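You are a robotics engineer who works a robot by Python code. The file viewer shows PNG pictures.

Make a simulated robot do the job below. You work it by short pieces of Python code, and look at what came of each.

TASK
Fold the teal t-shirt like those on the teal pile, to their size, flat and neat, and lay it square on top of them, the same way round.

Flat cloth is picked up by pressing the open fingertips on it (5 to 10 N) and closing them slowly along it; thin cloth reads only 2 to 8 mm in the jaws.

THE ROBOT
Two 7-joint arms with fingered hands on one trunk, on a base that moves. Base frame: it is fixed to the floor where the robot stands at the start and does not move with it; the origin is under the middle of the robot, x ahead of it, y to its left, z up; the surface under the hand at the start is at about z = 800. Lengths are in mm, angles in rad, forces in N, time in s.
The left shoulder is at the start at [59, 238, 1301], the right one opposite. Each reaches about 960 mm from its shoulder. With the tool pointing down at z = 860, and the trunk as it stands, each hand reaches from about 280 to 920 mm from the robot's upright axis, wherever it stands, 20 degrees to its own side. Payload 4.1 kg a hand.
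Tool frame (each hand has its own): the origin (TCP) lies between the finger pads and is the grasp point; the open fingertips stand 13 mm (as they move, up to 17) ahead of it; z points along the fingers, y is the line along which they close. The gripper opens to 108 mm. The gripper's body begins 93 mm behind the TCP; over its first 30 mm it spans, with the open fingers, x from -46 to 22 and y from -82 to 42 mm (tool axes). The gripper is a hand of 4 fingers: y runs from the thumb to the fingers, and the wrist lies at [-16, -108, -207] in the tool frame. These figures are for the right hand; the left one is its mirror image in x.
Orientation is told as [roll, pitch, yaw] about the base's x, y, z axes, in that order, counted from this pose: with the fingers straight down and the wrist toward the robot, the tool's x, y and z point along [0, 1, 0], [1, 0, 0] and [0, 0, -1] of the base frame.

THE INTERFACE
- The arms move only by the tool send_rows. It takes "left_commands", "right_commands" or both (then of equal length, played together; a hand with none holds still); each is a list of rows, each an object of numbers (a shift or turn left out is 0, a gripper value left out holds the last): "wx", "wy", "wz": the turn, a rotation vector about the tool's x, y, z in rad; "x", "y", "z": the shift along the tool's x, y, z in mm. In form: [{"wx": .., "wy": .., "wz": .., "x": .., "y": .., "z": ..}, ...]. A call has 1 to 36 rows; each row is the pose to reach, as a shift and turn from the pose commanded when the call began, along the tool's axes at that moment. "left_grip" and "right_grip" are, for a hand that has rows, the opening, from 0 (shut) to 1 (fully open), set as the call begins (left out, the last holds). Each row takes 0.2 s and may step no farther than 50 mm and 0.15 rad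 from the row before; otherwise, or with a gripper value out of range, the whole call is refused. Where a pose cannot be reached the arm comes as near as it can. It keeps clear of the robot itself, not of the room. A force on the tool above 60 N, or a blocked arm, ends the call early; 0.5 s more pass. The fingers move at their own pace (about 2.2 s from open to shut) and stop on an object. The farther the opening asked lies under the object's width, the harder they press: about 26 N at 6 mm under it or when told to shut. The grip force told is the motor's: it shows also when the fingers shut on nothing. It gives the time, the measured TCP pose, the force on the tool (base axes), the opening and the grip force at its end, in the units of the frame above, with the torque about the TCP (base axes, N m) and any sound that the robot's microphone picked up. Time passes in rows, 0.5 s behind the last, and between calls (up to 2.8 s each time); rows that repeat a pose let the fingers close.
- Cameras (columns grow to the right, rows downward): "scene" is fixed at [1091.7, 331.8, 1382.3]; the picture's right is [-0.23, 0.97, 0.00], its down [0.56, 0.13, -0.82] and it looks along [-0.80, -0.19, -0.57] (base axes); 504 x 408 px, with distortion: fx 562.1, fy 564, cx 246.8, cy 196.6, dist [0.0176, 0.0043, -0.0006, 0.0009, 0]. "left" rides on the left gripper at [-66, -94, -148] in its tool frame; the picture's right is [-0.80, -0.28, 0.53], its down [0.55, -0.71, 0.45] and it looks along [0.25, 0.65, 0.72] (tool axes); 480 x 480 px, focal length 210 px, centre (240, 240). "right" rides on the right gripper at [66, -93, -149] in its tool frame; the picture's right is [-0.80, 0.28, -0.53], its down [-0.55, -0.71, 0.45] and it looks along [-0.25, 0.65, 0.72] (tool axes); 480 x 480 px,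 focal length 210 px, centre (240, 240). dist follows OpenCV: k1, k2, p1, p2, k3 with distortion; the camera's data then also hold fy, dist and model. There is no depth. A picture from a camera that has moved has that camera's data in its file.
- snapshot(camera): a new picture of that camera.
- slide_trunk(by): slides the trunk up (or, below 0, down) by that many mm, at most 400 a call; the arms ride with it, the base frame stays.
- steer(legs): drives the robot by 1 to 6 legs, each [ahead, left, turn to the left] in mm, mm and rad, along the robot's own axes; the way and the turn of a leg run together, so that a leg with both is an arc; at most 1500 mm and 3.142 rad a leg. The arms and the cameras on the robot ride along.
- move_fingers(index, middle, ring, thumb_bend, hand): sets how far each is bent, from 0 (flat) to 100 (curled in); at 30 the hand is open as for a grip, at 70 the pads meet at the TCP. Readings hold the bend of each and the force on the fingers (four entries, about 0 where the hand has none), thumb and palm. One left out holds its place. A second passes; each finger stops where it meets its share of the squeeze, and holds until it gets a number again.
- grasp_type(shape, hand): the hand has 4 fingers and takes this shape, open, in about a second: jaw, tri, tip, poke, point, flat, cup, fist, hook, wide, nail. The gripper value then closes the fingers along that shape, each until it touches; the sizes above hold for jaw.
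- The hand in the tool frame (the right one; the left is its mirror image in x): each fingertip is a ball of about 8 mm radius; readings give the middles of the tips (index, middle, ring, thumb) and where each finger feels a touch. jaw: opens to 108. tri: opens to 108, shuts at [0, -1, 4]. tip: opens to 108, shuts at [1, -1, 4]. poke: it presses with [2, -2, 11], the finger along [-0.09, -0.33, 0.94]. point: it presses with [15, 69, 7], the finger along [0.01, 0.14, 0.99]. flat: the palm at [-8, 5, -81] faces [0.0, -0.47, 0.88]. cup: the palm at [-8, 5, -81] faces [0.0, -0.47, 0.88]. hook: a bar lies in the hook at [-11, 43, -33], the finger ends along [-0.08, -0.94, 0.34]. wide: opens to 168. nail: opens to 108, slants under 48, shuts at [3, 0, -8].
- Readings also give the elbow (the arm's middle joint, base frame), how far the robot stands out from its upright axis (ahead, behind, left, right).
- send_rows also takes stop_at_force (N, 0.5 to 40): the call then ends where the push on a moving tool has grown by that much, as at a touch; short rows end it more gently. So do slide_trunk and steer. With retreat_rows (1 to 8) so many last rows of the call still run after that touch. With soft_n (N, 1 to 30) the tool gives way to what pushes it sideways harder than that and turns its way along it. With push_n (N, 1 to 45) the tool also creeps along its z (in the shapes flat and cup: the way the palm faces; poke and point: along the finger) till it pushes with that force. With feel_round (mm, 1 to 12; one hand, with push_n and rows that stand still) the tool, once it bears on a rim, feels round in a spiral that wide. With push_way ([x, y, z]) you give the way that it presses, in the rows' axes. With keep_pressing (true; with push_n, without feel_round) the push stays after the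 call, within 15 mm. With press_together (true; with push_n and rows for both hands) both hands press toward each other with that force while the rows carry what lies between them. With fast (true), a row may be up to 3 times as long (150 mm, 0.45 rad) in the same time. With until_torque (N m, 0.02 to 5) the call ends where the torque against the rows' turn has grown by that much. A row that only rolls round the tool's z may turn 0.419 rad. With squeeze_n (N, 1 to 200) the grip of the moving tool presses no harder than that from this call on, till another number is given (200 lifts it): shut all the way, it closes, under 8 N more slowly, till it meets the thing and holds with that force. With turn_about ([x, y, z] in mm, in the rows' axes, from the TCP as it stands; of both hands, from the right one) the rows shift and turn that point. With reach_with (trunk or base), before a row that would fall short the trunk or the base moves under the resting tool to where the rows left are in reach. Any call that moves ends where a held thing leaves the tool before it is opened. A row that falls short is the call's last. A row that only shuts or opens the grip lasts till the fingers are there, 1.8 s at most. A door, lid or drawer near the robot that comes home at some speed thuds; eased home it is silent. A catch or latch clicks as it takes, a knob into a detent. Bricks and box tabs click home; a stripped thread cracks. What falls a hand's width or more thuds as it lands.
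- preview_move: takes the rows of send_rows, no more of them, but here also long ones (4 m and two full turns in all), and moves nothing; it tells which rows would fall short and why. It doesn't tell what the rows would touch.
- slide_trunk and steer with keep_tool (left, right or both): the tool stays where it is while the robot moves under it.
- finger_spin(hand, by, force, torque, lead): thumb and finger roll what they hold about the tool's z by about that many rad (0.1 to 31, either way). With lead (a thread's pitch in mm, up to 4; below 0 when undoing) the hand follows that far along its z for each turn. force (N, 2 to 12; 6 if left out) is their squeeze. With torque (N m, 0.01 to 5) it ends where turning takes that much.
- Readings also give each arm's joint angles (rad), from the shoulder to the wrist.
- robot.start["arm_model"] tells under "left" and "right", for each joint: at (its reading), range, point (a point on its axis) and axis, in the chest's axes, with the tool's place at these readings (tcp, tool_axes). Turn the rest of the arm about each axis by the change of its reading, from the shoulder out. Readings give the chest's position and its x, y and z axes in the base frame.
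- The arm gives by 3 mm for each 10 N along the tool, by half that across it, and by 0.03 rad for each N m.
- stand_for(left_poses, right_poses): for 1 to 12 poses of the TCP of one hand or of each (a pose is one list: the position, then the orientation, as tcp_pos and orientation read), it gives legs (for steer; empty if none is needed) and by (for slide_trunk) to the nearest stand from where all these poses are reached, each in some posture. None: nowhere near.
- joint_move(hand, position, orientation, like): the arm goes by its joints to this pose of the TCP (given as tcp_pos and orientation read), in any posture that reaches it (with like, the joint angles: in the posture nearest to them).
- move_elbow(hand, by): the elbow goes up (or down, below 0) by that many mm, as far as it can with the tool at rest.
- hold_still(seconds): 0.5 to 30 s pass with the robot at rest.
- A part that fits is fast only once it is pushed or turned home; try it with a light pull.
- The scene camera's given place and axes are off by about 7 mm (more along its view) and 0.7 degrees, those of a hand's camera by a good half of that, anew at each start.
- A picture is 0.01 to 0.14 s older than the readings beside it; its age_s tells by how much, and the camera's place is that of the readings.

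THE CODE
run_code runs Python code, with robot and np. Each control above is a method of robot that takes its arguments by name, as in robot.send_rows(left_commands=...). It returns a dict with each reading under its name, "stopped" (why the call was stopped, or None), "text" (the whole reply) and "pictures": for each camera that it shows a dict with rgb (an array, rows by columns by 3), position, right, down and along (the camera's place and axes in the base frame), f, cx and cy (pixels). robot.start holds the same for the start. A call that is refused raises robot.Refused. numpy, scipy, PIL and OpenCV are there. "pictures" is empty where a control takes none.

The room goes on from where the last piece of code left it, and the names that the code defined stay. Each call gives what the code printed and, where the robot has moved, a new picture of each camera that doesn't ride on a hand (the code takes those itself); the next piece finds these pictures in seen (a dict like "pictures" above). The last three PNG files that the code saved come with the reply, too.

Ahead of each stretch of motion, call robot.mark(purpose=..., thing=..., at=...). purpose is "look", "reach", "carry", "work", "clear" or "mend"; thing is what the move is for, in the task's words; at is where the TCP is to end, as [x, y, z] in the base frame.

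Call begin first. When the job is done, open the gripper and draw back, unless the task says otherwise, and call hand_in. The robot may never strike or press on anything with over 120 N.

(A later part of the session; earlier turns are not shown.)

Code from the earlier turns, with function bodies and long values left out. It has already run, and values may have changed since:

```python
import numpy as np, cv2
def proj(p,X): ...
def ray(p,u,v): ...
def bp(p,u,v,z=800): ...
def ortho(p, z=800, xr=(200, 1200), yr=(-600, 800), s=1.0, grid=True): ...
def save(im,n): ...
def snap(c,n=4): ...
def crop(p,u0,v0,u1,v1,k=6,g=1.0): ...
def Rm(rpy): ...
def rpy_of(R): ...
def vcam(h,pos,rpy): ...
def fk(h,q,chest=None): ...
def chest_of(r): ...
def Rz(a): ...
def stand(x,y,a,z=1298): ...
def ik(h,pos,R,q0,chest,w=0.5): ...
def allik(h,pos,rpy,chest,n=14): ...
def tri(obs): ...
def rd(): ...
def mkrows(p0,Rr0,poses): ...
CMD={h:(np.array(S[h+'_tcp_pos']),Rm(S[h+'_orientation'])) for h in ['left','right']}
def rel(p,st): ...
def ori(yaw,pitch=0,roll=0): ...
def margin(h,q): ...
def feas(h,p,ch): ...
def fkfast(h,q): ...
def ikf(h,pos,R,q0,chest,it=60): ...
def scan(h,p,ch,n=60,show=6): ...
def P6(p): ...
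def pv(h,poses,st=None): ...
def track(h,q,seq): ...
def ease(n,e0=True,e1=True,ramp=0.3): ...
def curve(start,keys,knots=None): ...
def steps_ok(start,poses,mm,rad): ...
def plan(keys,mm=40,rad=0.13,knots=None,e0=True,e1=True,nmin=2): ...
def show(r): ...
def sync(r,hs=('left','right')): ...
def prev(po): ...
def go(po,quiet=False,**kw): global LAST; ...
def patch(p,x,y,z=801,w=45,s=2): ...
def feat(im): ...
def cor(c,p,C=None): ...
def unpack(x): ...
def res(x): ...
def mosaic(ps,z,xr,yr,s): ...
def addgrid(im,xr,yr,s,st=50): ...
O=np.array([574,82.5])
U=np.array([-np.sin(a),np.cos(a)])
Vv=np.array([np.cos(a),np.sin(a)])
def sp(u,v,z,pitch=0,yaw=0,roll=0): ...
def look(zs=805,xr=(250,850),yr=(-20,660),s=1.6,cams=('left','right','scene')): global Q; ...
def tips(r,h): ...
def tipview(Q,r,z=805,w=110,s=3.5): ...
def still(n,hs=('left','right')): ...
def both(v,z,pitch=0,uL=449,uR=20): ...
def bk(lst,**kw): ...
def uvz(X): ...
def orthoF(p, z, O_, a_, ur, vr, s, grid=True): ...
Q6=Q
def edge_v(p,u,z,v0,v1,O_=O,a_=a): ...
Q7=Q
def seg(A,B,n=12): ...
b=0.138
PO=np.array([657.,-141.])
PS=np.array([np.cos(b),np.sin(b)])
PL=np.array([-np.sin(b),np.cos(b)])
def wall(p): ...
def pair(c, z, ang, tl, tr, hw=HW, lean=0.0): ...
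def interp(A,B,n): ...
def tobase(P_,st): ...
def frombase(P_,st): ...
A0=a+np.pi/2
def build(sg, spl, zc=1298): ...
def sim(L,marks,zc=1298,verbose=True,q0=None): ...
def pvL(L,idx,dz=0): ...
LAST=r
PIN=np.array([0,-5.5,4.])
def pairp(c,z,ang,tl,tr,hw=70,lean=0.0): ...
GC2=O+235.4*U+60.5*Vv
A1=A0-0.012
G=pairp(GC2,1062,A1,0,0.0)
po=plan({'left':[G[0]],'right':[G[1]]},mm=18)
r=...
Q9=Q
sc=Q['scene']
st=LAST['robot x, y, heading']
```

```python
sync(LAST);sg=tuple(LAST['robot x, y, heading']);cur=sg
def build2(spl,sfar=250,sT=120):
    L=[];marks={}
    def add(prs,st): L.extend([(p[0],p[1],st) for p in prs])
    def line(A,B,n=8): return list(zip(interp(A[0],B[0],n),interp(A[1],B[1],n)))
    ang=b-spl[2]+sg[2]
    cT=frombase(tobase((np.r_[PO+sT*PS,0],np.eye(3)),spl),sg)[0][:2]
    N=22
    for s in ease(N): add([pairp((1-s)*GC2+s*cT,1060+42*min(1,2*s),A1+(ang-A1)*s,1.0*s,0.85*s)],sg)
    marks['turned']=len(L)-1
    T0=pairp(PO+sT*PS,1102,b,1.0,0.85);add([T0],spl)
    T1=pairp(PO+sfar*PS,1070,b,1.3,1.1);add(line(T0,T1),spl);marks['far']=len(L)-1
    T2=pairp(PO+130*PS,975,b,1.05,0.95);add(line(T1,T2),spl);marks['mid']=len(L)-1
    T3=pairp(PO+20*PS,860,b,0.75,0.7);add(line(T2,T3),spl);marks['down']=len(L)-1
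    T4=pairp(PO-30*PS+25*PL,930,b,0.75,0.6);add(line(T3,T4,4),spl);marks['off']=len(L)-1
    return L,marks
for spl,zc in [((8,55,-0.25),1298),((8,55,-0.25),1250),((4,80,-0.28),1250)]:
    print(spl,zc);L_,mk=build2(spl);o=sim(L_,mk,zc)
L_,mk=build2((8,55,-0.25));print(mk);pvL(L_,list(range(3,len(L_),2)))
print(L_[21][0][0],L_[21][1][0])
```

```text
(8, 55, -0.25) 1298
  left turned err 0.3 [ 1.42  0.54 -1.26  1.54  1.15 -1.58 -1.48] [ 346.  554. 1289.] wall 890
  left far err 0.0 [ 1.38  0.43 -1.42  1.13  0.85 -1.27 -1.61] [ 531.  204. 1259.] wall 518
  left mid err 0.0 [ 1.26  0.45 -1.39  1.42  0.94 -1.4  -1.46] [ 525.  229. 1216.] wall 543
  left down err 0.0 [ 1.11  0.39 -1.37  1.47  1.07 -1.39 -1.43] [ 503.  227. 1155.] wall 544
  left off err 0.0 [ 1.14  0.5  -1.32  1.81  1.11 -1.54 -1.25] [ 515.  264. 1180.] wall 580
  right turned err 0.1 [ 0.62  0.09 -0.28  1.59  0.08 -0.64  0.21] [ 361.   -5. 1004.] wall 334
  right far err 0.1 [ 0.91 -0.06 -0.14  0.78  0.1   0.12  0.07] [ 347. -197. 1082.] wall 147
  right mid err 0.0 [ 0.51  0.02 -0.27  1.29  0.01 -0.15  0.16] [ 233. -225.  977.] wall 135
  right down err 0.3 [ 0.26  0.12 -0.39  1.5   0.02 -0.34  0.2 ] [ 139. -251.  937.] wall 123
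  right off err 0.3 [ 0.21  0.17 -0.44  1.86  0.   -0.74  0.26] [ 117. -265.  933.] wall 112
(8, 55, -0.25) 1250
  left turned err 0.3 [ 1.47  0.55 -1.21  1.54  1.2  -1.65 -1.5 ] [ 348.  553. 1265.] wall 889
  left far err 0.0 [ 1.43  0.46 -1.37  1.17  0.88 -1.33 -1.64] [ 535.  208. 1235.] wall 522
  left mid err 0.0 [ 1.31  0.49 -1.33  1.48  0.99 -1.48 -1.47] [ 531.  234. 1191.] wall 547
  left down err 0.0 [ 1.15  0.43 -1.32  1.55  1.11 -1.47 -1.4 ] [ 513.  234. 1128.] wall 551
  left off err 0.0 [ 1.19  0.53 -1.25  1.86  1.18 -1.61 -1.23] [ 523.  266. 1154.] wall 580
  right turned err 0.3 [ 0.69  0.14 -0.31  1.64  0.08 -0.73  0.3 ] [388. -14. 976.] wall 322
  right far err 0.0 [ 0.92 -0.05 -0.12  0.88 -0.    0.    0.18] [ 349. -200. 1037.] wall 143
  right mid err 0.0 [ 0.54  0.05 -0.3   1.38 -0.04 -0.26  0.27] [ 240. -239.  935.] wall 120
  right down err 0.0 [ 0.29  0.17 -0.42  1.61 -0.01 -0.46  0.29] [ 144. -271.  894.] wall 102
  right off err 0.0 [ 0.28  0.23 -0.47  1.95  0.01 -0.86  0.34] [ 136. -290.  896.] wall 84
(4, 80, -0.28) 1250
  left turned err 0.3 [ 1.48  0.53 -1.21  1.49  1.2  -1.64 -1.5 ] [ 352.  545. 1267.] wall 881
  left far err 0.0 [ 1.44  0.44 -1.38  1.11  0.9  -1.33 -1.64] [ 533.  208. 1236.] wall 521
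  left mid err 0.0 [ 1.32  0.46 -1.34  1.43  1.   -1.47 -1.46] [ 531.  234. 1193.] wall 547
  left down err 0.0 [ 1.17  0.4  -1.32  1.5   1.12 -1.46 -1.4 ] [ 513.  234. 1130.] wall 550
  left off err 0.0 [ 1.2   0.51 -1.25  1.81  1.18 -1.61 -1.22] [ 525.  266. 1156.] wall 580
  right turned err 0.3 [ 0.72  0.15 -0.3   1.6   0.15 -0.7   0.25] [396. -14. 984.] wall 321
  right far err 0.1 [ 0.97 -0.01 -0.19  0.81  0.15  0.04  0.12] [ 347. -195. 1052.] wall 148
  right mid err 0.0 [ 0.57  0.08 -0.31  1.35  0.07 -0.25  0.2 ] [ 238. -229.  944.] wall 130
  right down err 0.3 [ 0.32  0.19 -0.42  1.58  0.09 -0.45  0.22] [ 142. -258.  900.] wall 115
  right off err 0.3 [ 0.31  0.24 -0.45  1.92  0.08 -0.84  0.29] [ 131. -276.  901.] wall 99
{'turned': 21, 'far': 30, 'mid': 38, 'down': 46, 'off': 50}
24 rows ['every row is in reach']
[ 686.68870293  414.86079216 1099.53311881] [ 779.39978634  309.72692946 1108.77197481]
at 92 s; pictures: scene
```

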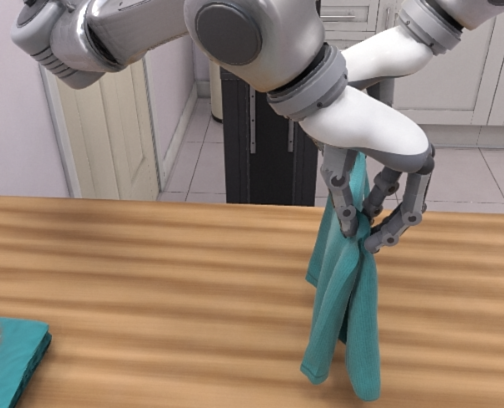

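```python
spl=(8,55,-0.25)
ang=b-spl[2]+sg[2]
cT=frombase(tobase((np.r_[PO+130*PS+45*PL,0],np.eye(3)),spl),sg)[0][:2]
c0_=(CMD['left'][0]+CMD['left'][1]@PIN+CMD['right'][0]+CMD['right'][1]@PIN)/2
ps_=[pairp((1-s)*c0_[:2]+s*cT,c0_[2]+(1102-c0_[2])*min(1,2*s),A1+(ang-A1)*s,1.0*s,0.85*s) for s in ease(22)]
po={'left':[p[0] for p in ps_],'right':[p[1] for p in ps_]}
r=prev(po)
if 'every row' in r['text']:
    robot.mark(purpose='carry',thing='teal t-shirt, onto the teal pile',at=[float(x) for x in pairp(PO+20*PS,860,b,0.75,0.7)[1][0]])
    r=go(po)
    print([l for l in r['text'].split('\n') if 'tips' in l])
    look();Q10=Q
```

```text
22 rows ['every row is in reach']
t 96.9 stopped None
left [667.4, 455.8, 1100.2] [0.005, 1.004, -2.47] F [4.3, -1.6, -2.4] open 0.0 gf 14.4 elb [322.0, 595.0, 1285.0] q [1.36, 0.66, -1.22, 1.68, 1.13, -1.6, -1.49]
right [759.4, 351.5, 1108.8] [-0.005, -0.855, 0.684] F [-1.6, -0.2, -1.6] open 0.0 gf 14.9 elb [375.0, -17.0, 1012.0] q [0.65, 0.14, -0.46, 1.57, -0.13, -0.62, 0.52]
['left_fingertips: [[-8.6, 3.3, 4.8], [9.5, 5.5, 4.4], [27.3, 2.0, 0.7], [-0.4, -14.9, 3.7]]', 'right_fingertips: [[12.0, -0.7, 4.2], [-9.3, 5.9, 5.3], [-27.9, 1.1, 0.8], [-0.2, -16.0, 4.5]]']
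at 98 s; pictures: scene, hands.png
```

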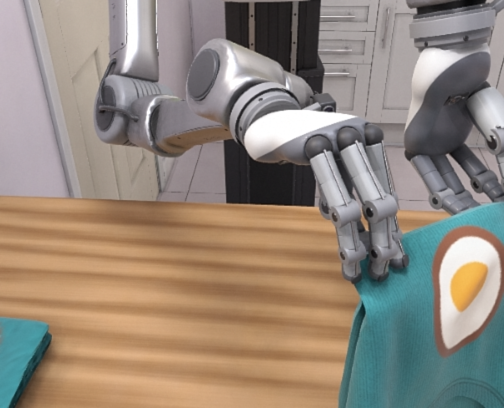

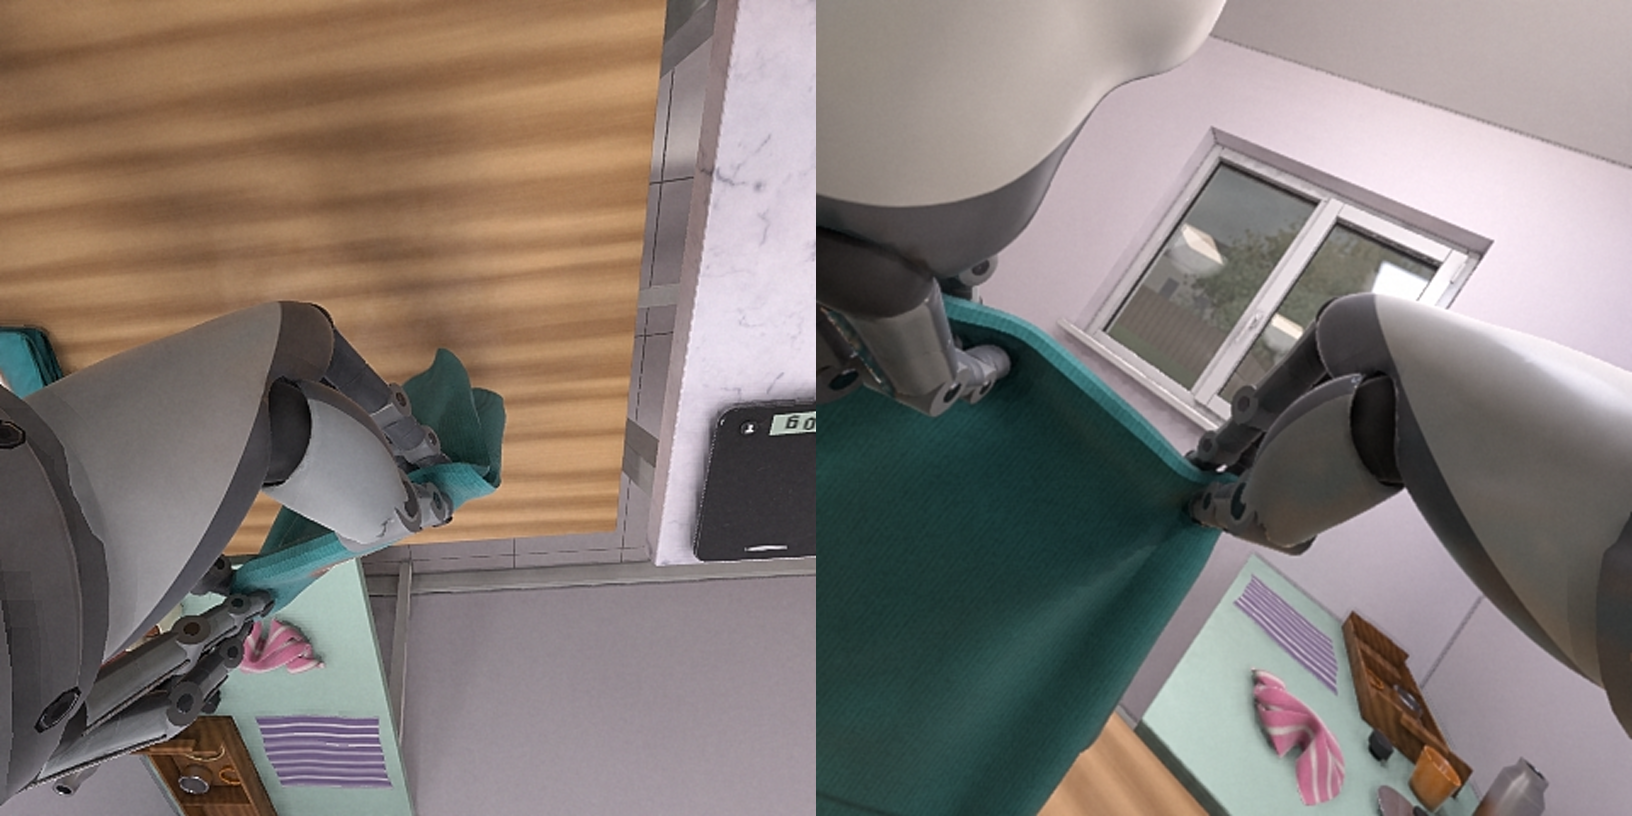

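```python
st0=LAST['robot x, y, heading'];dth=spl[2]-st0[2]
d=Rz(-(st0[2]+dth/2))[:2,:2]@(np.array(spl[:2])-st0[:2])/np.sinc(dth/2/np.pi)
print(d,dth)
r=robot.steer(legs=[[float(d[0]),float(d[1]),float(dth)]]);LAST=r;show(r);sync(r);print(r['robot x, y, heading'])
def slz(X): d=np.array(X[:2])-PO;return np.array([d@PS,d@PL,X[2]]).round(1)
def pin(r,h): return np.array(r[h+'_tcp_pos'])+Rm(r[h+'_orientation'])@PIN
print(slz(pin(r,'left')),slz(pin(r,'right')),'elbow-wall',wall(r['right_elbow']))
look();Q11=Q
```

```text
[ 23.81932252 -73.29393762] -0.5349999999999999
t 100.1 stopped None
left [763.0, -12.6, 1100.5] [0.007, 1.003, -3.009] F [4.1, -2.6, -3.0] open 0.0 gf 15.3 elb [539.0, 285.0, 1285.0] q [1.36, 0.66, -1.22, 1.68, 1.13, -1.6, -1.49]
right [787.9, -149.2, 1109.3] [0.002, -0.855, 0.133] F [-2.3, 0.3, -1.2] open 0.0 gf 15.2 elb [269.0, -265.0, 1011.0] q [0.65, 0.13, -0.45, 1.57, -0.13, -0.62, 0.53]
[10.3, 56.5, -0.251]
[ 129.   112.5 1103. ] [ 127.9  -26.1 1102.5] elbow-wall 90.25
at 102 s; pictures: scene, hands.png
```

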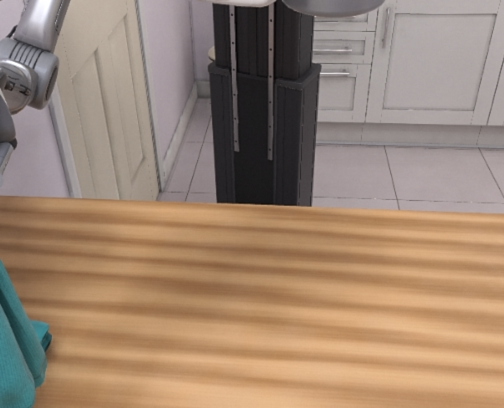

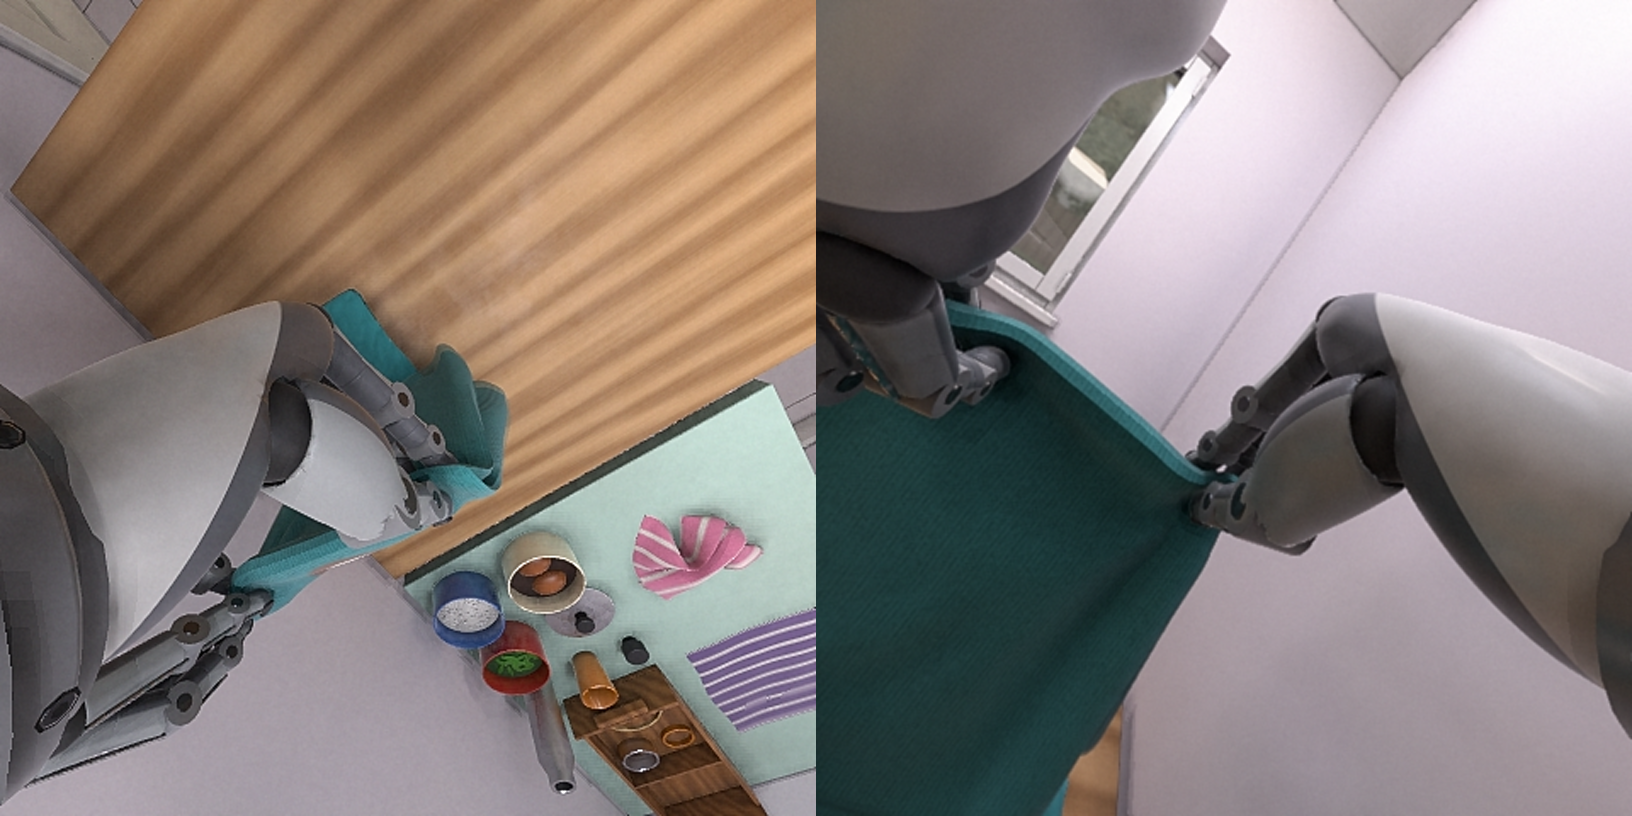

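```python
for uv in [(400+80/9,140+445/9),(400+718/9,140+68/9)]:
    X=bp(Q9['left'],*uv,0);print('door foot',X.round(),wall(X))
for uv in [(165,188),(195,97)]:
    X=bp(Q11['scene'],*uv,0);print('skirting foot',X.round(),wall(X))
X=bp(Q11['left'],12/1.7,190/1.7,800);print('table corner',X.round(),wall(X))
# room corner: vertical line seen from two views
def vplane(p,a_,b_):
    d1=ray(p,*a_);d2=ray(p,*b_);d=d1[:2]/np.linalg.norm(d1[:2])+d2[:2]/np.linalg.norm(d2[:2]);return p['position'][:2],d/np.linalg.norm(d)
p1,d1=vplane(Q11['right'],((1400-816)/1.7,79/1.7),((1165-816)/1.7,425/1.7))
p2,d2=vplane(Q7['right'],((1625-816)/1.7,72/1.7),((1440-816)/1.7,228/1.7))
t=np.linalg.solve(np.c_[d1,-d2],p2-p1);X=p1+t[0]*d1;print('room corner',X.round(),wall(X))
# elbow outline
im=crop(Q9['left'],90,0,260,120,6).copy()
sc=Q11['scene'];e=np.array(LAST['right_elbow'])
im=crop(sc,0,0,130,150,7).copy()
for d in (0,-30,-60,-90):
    uv=proj(sc,e+d*np.r_[PL,0]);cv2.circle(im,(int(uv[0]*7),int(uv[1]*7)),5,(255,0,0),-1);print(d,uv)
im2=crop(Q6['scene'],30,20,160,170,7).copy();e2=np.array([212.0,-194.0,949.0])
for d in (0,-30,-60,-90):
    uv=proj(sc,e2+d*np.r_[PL,0]);cv2.circle(im2,(int((uv[0]-30)*7),int((uv[1]-20)*7)),5,(255,0,0),-1)
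save(np.hstack([im,im2]),'a.png')
```

```text
door foot [ -43. -408.    0.] -7.280268151150217
door foot [-400. -466.    0.] -15.324175745299655
skirting foot [-873. -522.    0.] -4.6505278843637825
skirting foot [-1835.  -683.     0.] -28.508776026664293
table corner [ 358. -344.  800.] -0.31626240278742673
room corner [1906. -124.] 0.5411753070628436
0 [25.56606282 73.57872966]
-30 [ 9.04679548 73.1662859 ]
-60 [-7.41342075 72.75030168]
-90 [-23.81700454  72.33066815]
at 102 s; pictures: a.png
```

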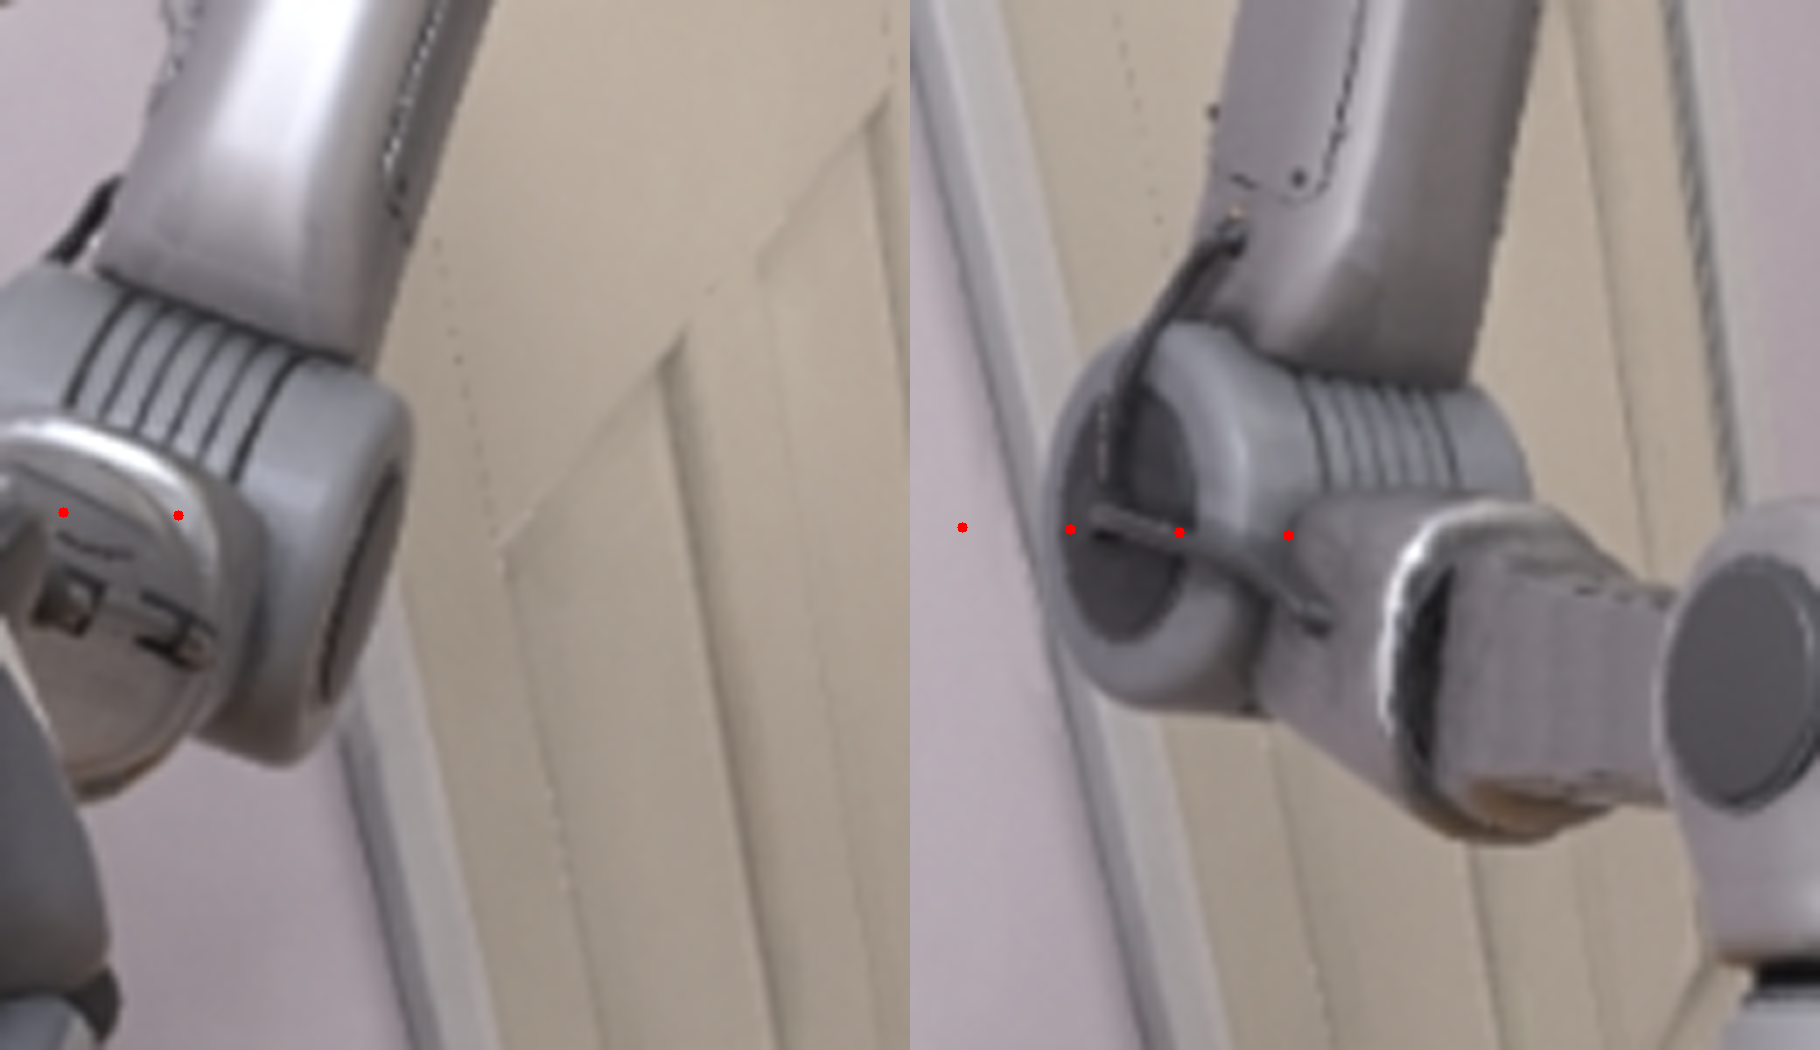

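```python
cur=tuple(LAST['robot x, y, heading'])
def nullpush(h,q,pos,R,ch,q2min,rate):
    if q[1]>=q2min: return q
    t,Rt,pts,ax=fkfast(h,q);J=np.vstack([np.cross(ax,t-pts).T,200*ax.T])
    n=np.linalg.svd(J)[2][-1];n=n*np.sign(n[1])
    return ikf(h,pos,R,q+n*min(rate,(q2min-q[1])/max(n[1],0.05)),ch)[0]
def build3(spl,sfar=255,tf=(1.3,1.1)):
    L=[];marks={}
    def add(prs,st): L.extend([(p[0],p[1],st) for p in prs])
    def line(A,B,n=8): return list(zip(interp(A[0],B[0],n),interp(A[1],B[1],n)))
    T0=(CMD['left'],CMD['right'])
    for s in np.linspace(0,1,5): add([T0],tuple((1-s)*np.array(cur)+s*np.array(spl)))
    marks['stand']=len(L)-1
    T1=pairp(PO+sfar*PS,1055,b,*tf);add(line(T0,T1),spl);marks['far']=len(L)-1
    T2=pairp(PO+130*PS,975,b,1.05,0.95);add(line(T1,T2),spl);marks['mid']=len(L)-1
    T3=pairp(PO+20*PS,860,b,0.75,0.7);add(line(T2,T3),spl);marks['down']=len(L)-1
    T4=pairp(PO-25*PS+30*PL,930,b,0.75,0.5);add(line(T3,T4,4),spl);marks['off']=len(L)-1
    return L,marks
def ev(spl,q2min,**kw):
    L,mk=build3(spl,**kw);res={}
    for i,h in enumerate(['left','right']):
        q=np.array(LAST[h+'_joint angles']);E=0;W=[];q4=9
        for x in L:
            ch=stand(*x[2]);q,e,el=ikf(h,x[i][0],x[i][1],q,ch)
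            if h=='right': q=nullpush(h,q,x[i][0],x[i][1],ch,q2min,0.06);el=ch[0]+ch[1]@fkfast(h,q)[2][3]
            E=max(E,e);W.append(wall(el));q4=min(q4,q[3])
        res[h]=(round(E,1),round(q4,2),[int(W[k]) for k in mk.values()])
    return res
for spl in [cur,(4,100,-0.25),(8,75,-0.15),(4,100,-0.17),(0,125,-0.2),(10,60,-0.08)]:
    print(spl)
    for q2 in (-1,0.15,0.25):
        r_=ev(spl,q2);print('   ',q2,r_['left'][:2],r_['right'])
```

```text
(10.3, 56.5, -0.251)
    -1 (np.float64(0.1), np.float64(1.09)) (np.float64(0.2), np.float64(0.61), [89, 160, 120, 81, 12])
    0.15 (np.float64(0.1), np.float64(1.09)) (np.float64(0.2), np.float64(0.58), [85, 164, 120, 72, -6])
    0.25 (np.float64(0.1), np.float64(1.09)) (np.float64(0.2), np.float64(0.54), [51, 170, 117, 49, -48])
(4, 100, -0.25)
    -1 (np.float64(0.2), np.float64(0.86)) (np.float64(0.3), np.float64(0.54), [100, 170, 131, 98, 30])
    0.15 (np.float64(0.2), np.float64(0.86)) (np.float64(0.3), np.float64(0.55), [96, 169, 133, 107, 55])
    0.25 (np.float64(0.2), np.float64(0.86)) (np.float64(0.2), np.float64(0.49), [79, 176, 131, 88, 7])
(8, 75, -0.15)
    -1 (np.float64(0.1), np.float64(0.77)) (np.float64(0.3), np.float64(0.81), [86, 157, 118, 87, 23])
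    0.15 (np.float64(0.1), np.float64(0.77)) (np.float64(0.3), np.float64(0.8), [81, 158, 118, 85, 19])
    0.25 (np.float64(0.1), np.float64(0.77)) (np.float64(0.3), np.float64(0.76), [68, 164, 112, 63, -27])
(4, 100, -0.17)
    -1 (np.float64(0.3), np.float64(0.6)) (np.float64(0.3), np.float64(0.74), [94, 163, 126, 96, 32])
    0.15 (np.float64(0.3), np.float64(0.6)) (np.float64(0.3), np.float64(0.74), [89, 162, 129, 106, 55])
    0.25 (np.float64(0.3), np.float64(0.6)) (np.float64(0.3), np.float64(0.72), [79, 165, 125, 88, 12])
(0, 125, -0.2)
    -1 (np.float64(1.0), np.float64(0.37)) (np.float64(0.3), np.float64(0.62), [103, 172, 135, 106, 42])
    0.15 (np.float64(1.0), np.float64(0.37)) (np.float64(0.3), np.float64(0.64), [99, 169, 137, 116, 69])
    0.25 (np.float64(1.0), np.float64(0.37)) (np.float64(0.3), np.float64(0.61), [89, 174, 135, 109, 51])
(10, 60, -0.08)
    -1 (np.float64(0.2), np.float64(0.66)) (np.float64(0.3), np.float64(0.93), [77, 150, 111, 81, 18])
    0.15 (np.float64(0.2), np.float64(0.66)) (np.float64(0.3), np.float64(0.93), [72, 150, 110, 79, 14])
    0.25 (np.float64(0.2), np.float64(0.66)) (np.float64(0.3), np.float64(0.9), [60, 154, 101, 55, -31])
at 102 s; pictures: none, as the robot has not moved
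```

```python
save(crop(Q11['left'],170,150,320,310,6,0.7),'a.png')
save(crop(Q11['right'],0,330,240,480,5,0.5),'b.png')
save(crop(Q11['scene'],0,240,100,408,6,0.8),'c.png')
for nm,(u_,v_) in {'hem left':(442,345),'hem left2':(468,375),'col left':(500,392)}.items():
    print(nm,[slz(bp(Q11['left'],u_/1.7,v_/1.7,z)).tolist() for z in (870,885,900)])
for nm,(u_,v_) in {'hem right':(1088,752),'hem':(1040,805)}.items():
    print(nm,[slz(bp(Q11['right'],(u_-816)/1.7,v_/1.7,z)).tolist() for z in (870,885,900)])
print('pile near-left corner',[slz(bp(Q11['left'],353/1.7,289/1.7,z)).tolist() for z in (820,830)])
```

```text
hem left [[116.0, 141.0, 870.0], [113.4, 142.3, 885.0], [110.8, 143.5, 900.0]]
hem left2 [[160.6, 144.5, 870.0], [156.2, 145.6, 885.0], [151.9, 146.7, 900.0]]
col left [[198.4, 162.0, 870.0], [192.6, 162.4, 885.0], [186.8, 162.8, 900.0]]
hem right [[206.7, -91.6, 870.0], [192.8, -84.4, 885.0], [178.9, -77.1, 900.0]]
hem [[168.0, -64.6, 870.0], [156.3, -58.8, 885.0], [144.6, -53.1, 900.0]]
pile near-left corner [[8.3, 92.4, 820.0], [9.2, 94.2, 830.0]]
at 102 s; pictures: a.png, b.png, c.png
```

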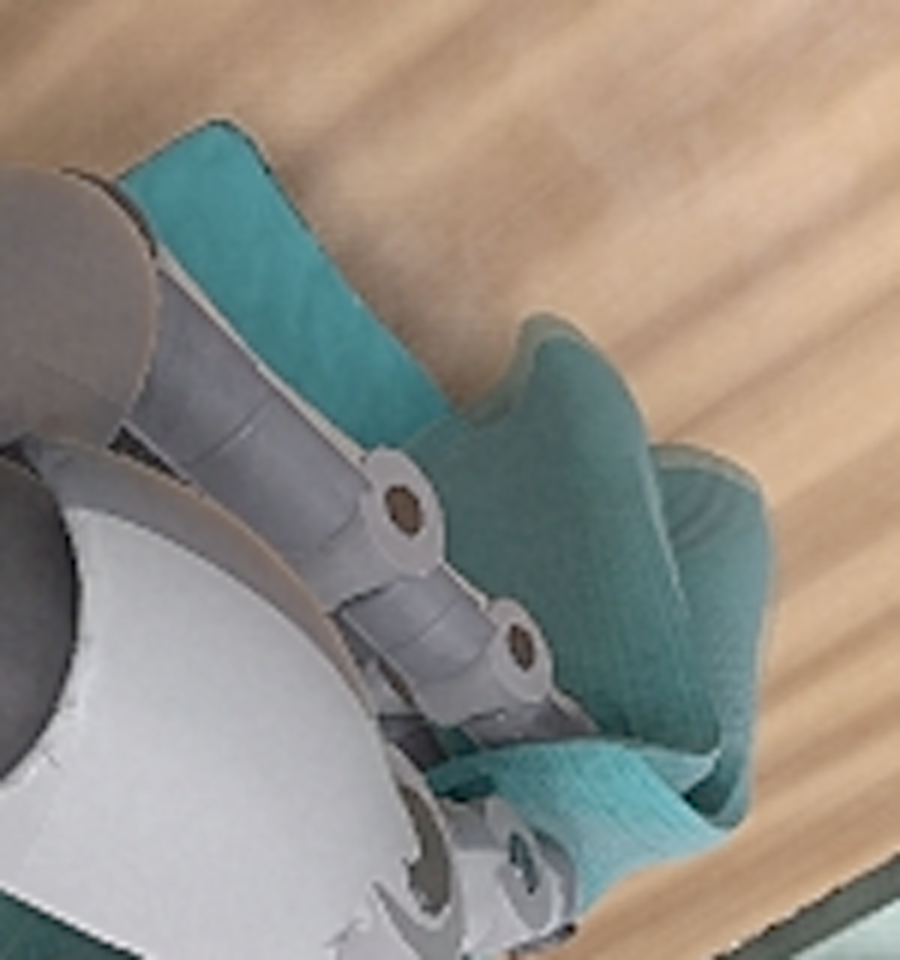

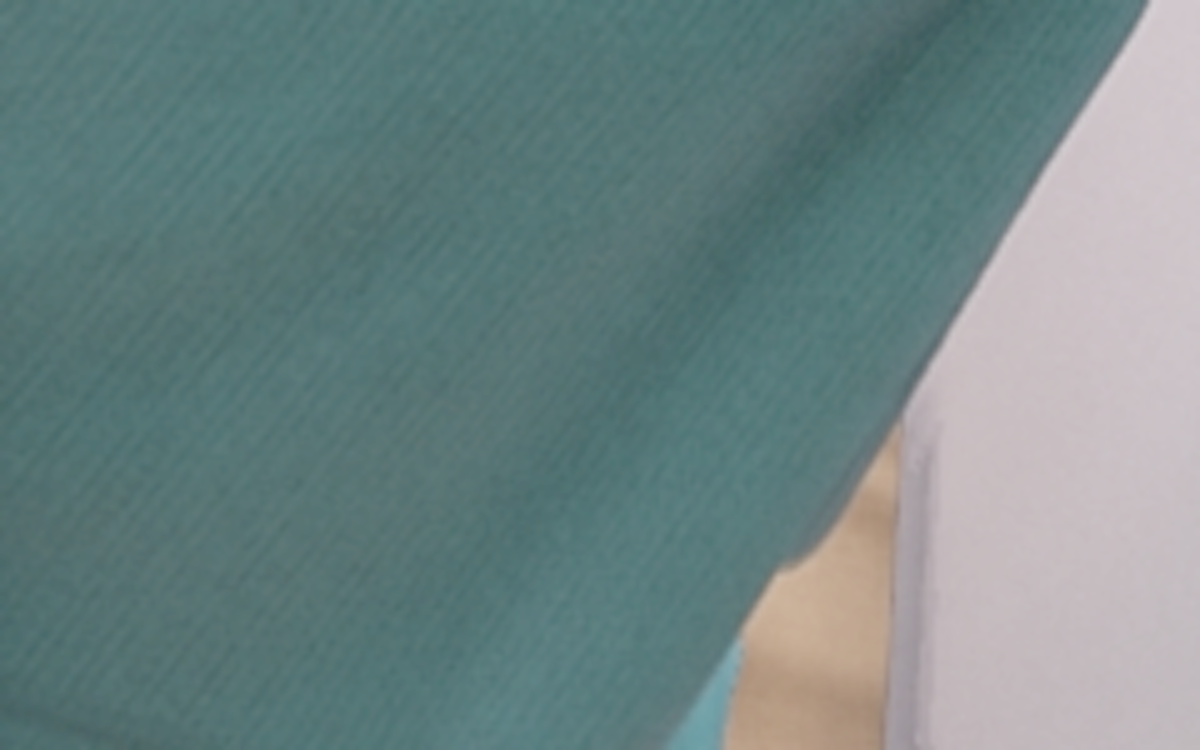

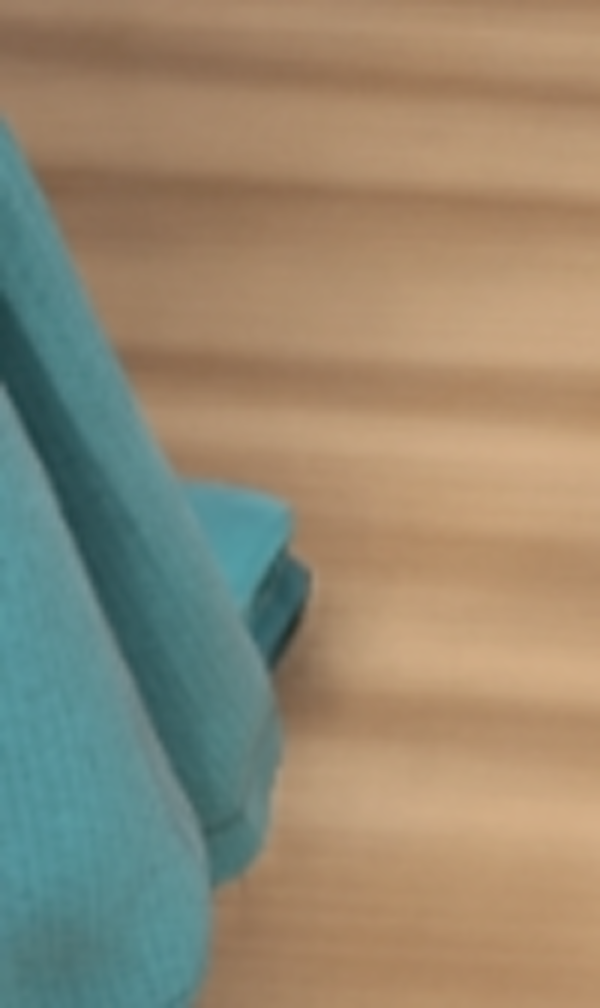

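```python
X,e=tri([(Q11['scene'],235/6,240+872/6),(Q11['left'],455/1.7,355/1.7)]);print('hem corner',slz(X),e)
X,e=tri([(Q11['scene'],190/6,240+1005/6),(Q11['left'],497/1.7,390/1.7)]);print('collar corner',slz(X),e)
LC=-2
def pk(s,z,tl,tr,l=None): return pairp(PO+s*PS+(LC if l is None else l)*PL,z,b,tl,tr)
def evp(segs,q2min):
    res={}
    for i,h in enumerate(['left','right']):
        q=np.array(LAST[h+'_joint angles']);P_=CMD[h];st=np.array(cur);out=[]
        for kind,x in segs:
            E=0;W=999
            for s in np.linspace(0,1,7)[1:]:
                if kind=='st': stt=(1-s)*st+s*np.array(x);pp=P_
                else: stt=st;pp=interp(P_,x[i],6)[int(round(s*6))-1]
                ch=stand(*stt);q,e,el=ikf(h,pp[0],pp[1],q,ch)
                if h=='right': q=nullpush(h,q,pp[0],pp[1],ch,q2min,0.07);el=ch[0]+ch[1]@fkfast(h,q)[2][3]
                E=max(E,e);W=min(W,wall(el))
            if kind=='st': st=np.array(x)
            else: P_=x[i]
            out.append(f'{E:.0f}/{q[3]:.2f}'+(f'/w{W:.0f}' if h=='right' else ''))
        res[h]=' '.join(out)
    return res
for st2 in [(-2,140,-0.25),(-5,160,-0.3),(-8,180,-0.36)]:
    for q2 in (-1,0.25):
        segs=[('p',pk(200,1090,1.1,0.95,15)),('p',pk(240,1055,1.2,1.0)),('p',pk(130,985,1.0,0.9)),('st',st2),('p',pk(20,860,0.72,0.65)),('p',pk(-20,880,0.72,0.6)),('p',pk(-10,980,0.5,0.3,80))]
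        r_=evp(segs,q2);print(st2,q2,'L',r_['left'],'| R',r_['right'])
ks=[pk(200,1092,1.1,0.95,15),pk(240,1068,1.2,1.0)]
po=plan({'left':[k[0] for k in ks],'right':[k[1] for k in ks]},mm=16,knots=[0,0.6,1]);prev(po)
```

```text
hem corner [132.6 144.4 878.9] [[2.4, -0.4], [-0.6, 1.2]]
collar corner [180.1 161.2 908.8] [[0.7, -0.1], [-0.2, 0.3]]
(-2, 140, -0.25) -1 L 0/1.34 0/1.11 0/1.41 0/1.03 0/1.08 0/1.28 0/1.56 | R 0/1.17/w92 0/0.81/w116 0/1.28/w104 0/1.19/w106 0/1.39/w94 0/1.59/w64 0/1.87/w24
(-2, 140, -0.25) 0.25 L 0/1.34 0/1.11 0/1.41 0/1.03 0/1.08 0/1.28 0/1.56 | R 0/1.13/w77 0/0.74/w93 0/1.20/w74 0/1.07/w78 0/1.28/w57 0/1.50/w7 0/1.88/w-43
(-5, 160, -0.3) -1 L 0/1.34 0/1.11 0/1.41 0/1.01 0/1.05 0/1.25 0/1.55 | R 0/1.17/w92 0/0.81/w116 0/1.28/w104 0/1.10/w108 0/1.31/w103 0/1.52/w72 0/1.82/w28
(-5, 160, -0.3) 0.25 L 0/1.34 0/1.11 0/1.41 0/1.01 0/1.05 0/1.25 0/1.55 | R 0/1.13/w77 0/0.74/w93 0/1.20/w74 0/0.97/w81 0/1.19/w79 0/1.42/w26 0/1.81/w-28
(-8, 180, -0.36) -1 L 0/1.34 0/1.11 0/1.41 0/1.00 0/1.04 0/1.24 0/1.55 | R 0/1.17/w92 0/0.81/w116 0/1.28/w104 0/0.98/w109 0/1.21/w115 0/1.44/w82 0/1.75/w34
(-8, 180, -0.36) 0.25 L 0/1.34 0/1.11 0/1.41 0/1.00 0/1.04 0/1.24 0/1.55 | R 0/1.13/w77 0/0.74/w93 0/1.20/w74 0/0.87/w85 0/1.12/w105 0/1.35/w55 0/1.74/w-4
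10 rows ['every row is in reach']
at 102 s; pictures: scene
```

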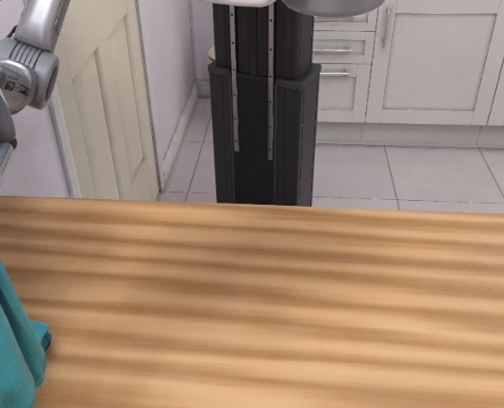

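```python
ks=[pk(195,1098,1.1,0.93,40),pk(230,1082,1.17,0.98,15),pk(240,1068,1.2,1.0)]
po=plan({'left':[k[0] for k in ks],'right':[k[1] for k in ks]},mm=18,knots=[0,0.48,0.82,1]);r=prev(po)
def stat(r): print('pins',slz(pin(r,'left')),slz(pin(r,'right')),'elbow-wall',round(wall(r['right_elbow'])),r['left_fingertips'],r['right_fingertips'])
if 'every row' in r['text']:
    r=go(po);stat(r)
    look();Q12=Q
    save(crop(Q['left'],170,100,330,310,5,0.7),'a.png')
```

```text
10 rows ['every row is in reach']
t 105.5 stopped None
left [879.0, -41.2, 1064.7] [-0.014, 1.199, -3.012] F [3.7, -3.4, -3.6] open 0.0 gf 14.8 elb [533.0, 206.0, 1261.0] q [1.38, 0.44, -1.34, 1.17, 0.92, -1.35, -1.66]
right [904.7, -180.0, 1074.9] [-0.002, -0.997, 0.141] F [-2.8, -0.1, -2.2] open 0.0 gf 15.0 elb [336.0, -212.0, 1071.0] q [0.88, -0.02, -0.19, 0.85, -0.3, -0.01, 0.53]
pins [ 239.3   68.3 1068.4] [ 240.4  -72.7 1068.1] elbow-wall 133 [[-8.4, 2.5, 5.4], [10.2, 4.8, 4.5], [27.3, 2.0, 0.7], [-0.4, -14.6, 4.4]] [[12.8, 0.0, 3.6], [-9.3, 5.9, 5.3], [-27.9, 1.1, 0.8], [-0.2, -16.0, 4.5]]
at 106 s; pictures: scene, hands.png, a.png
```

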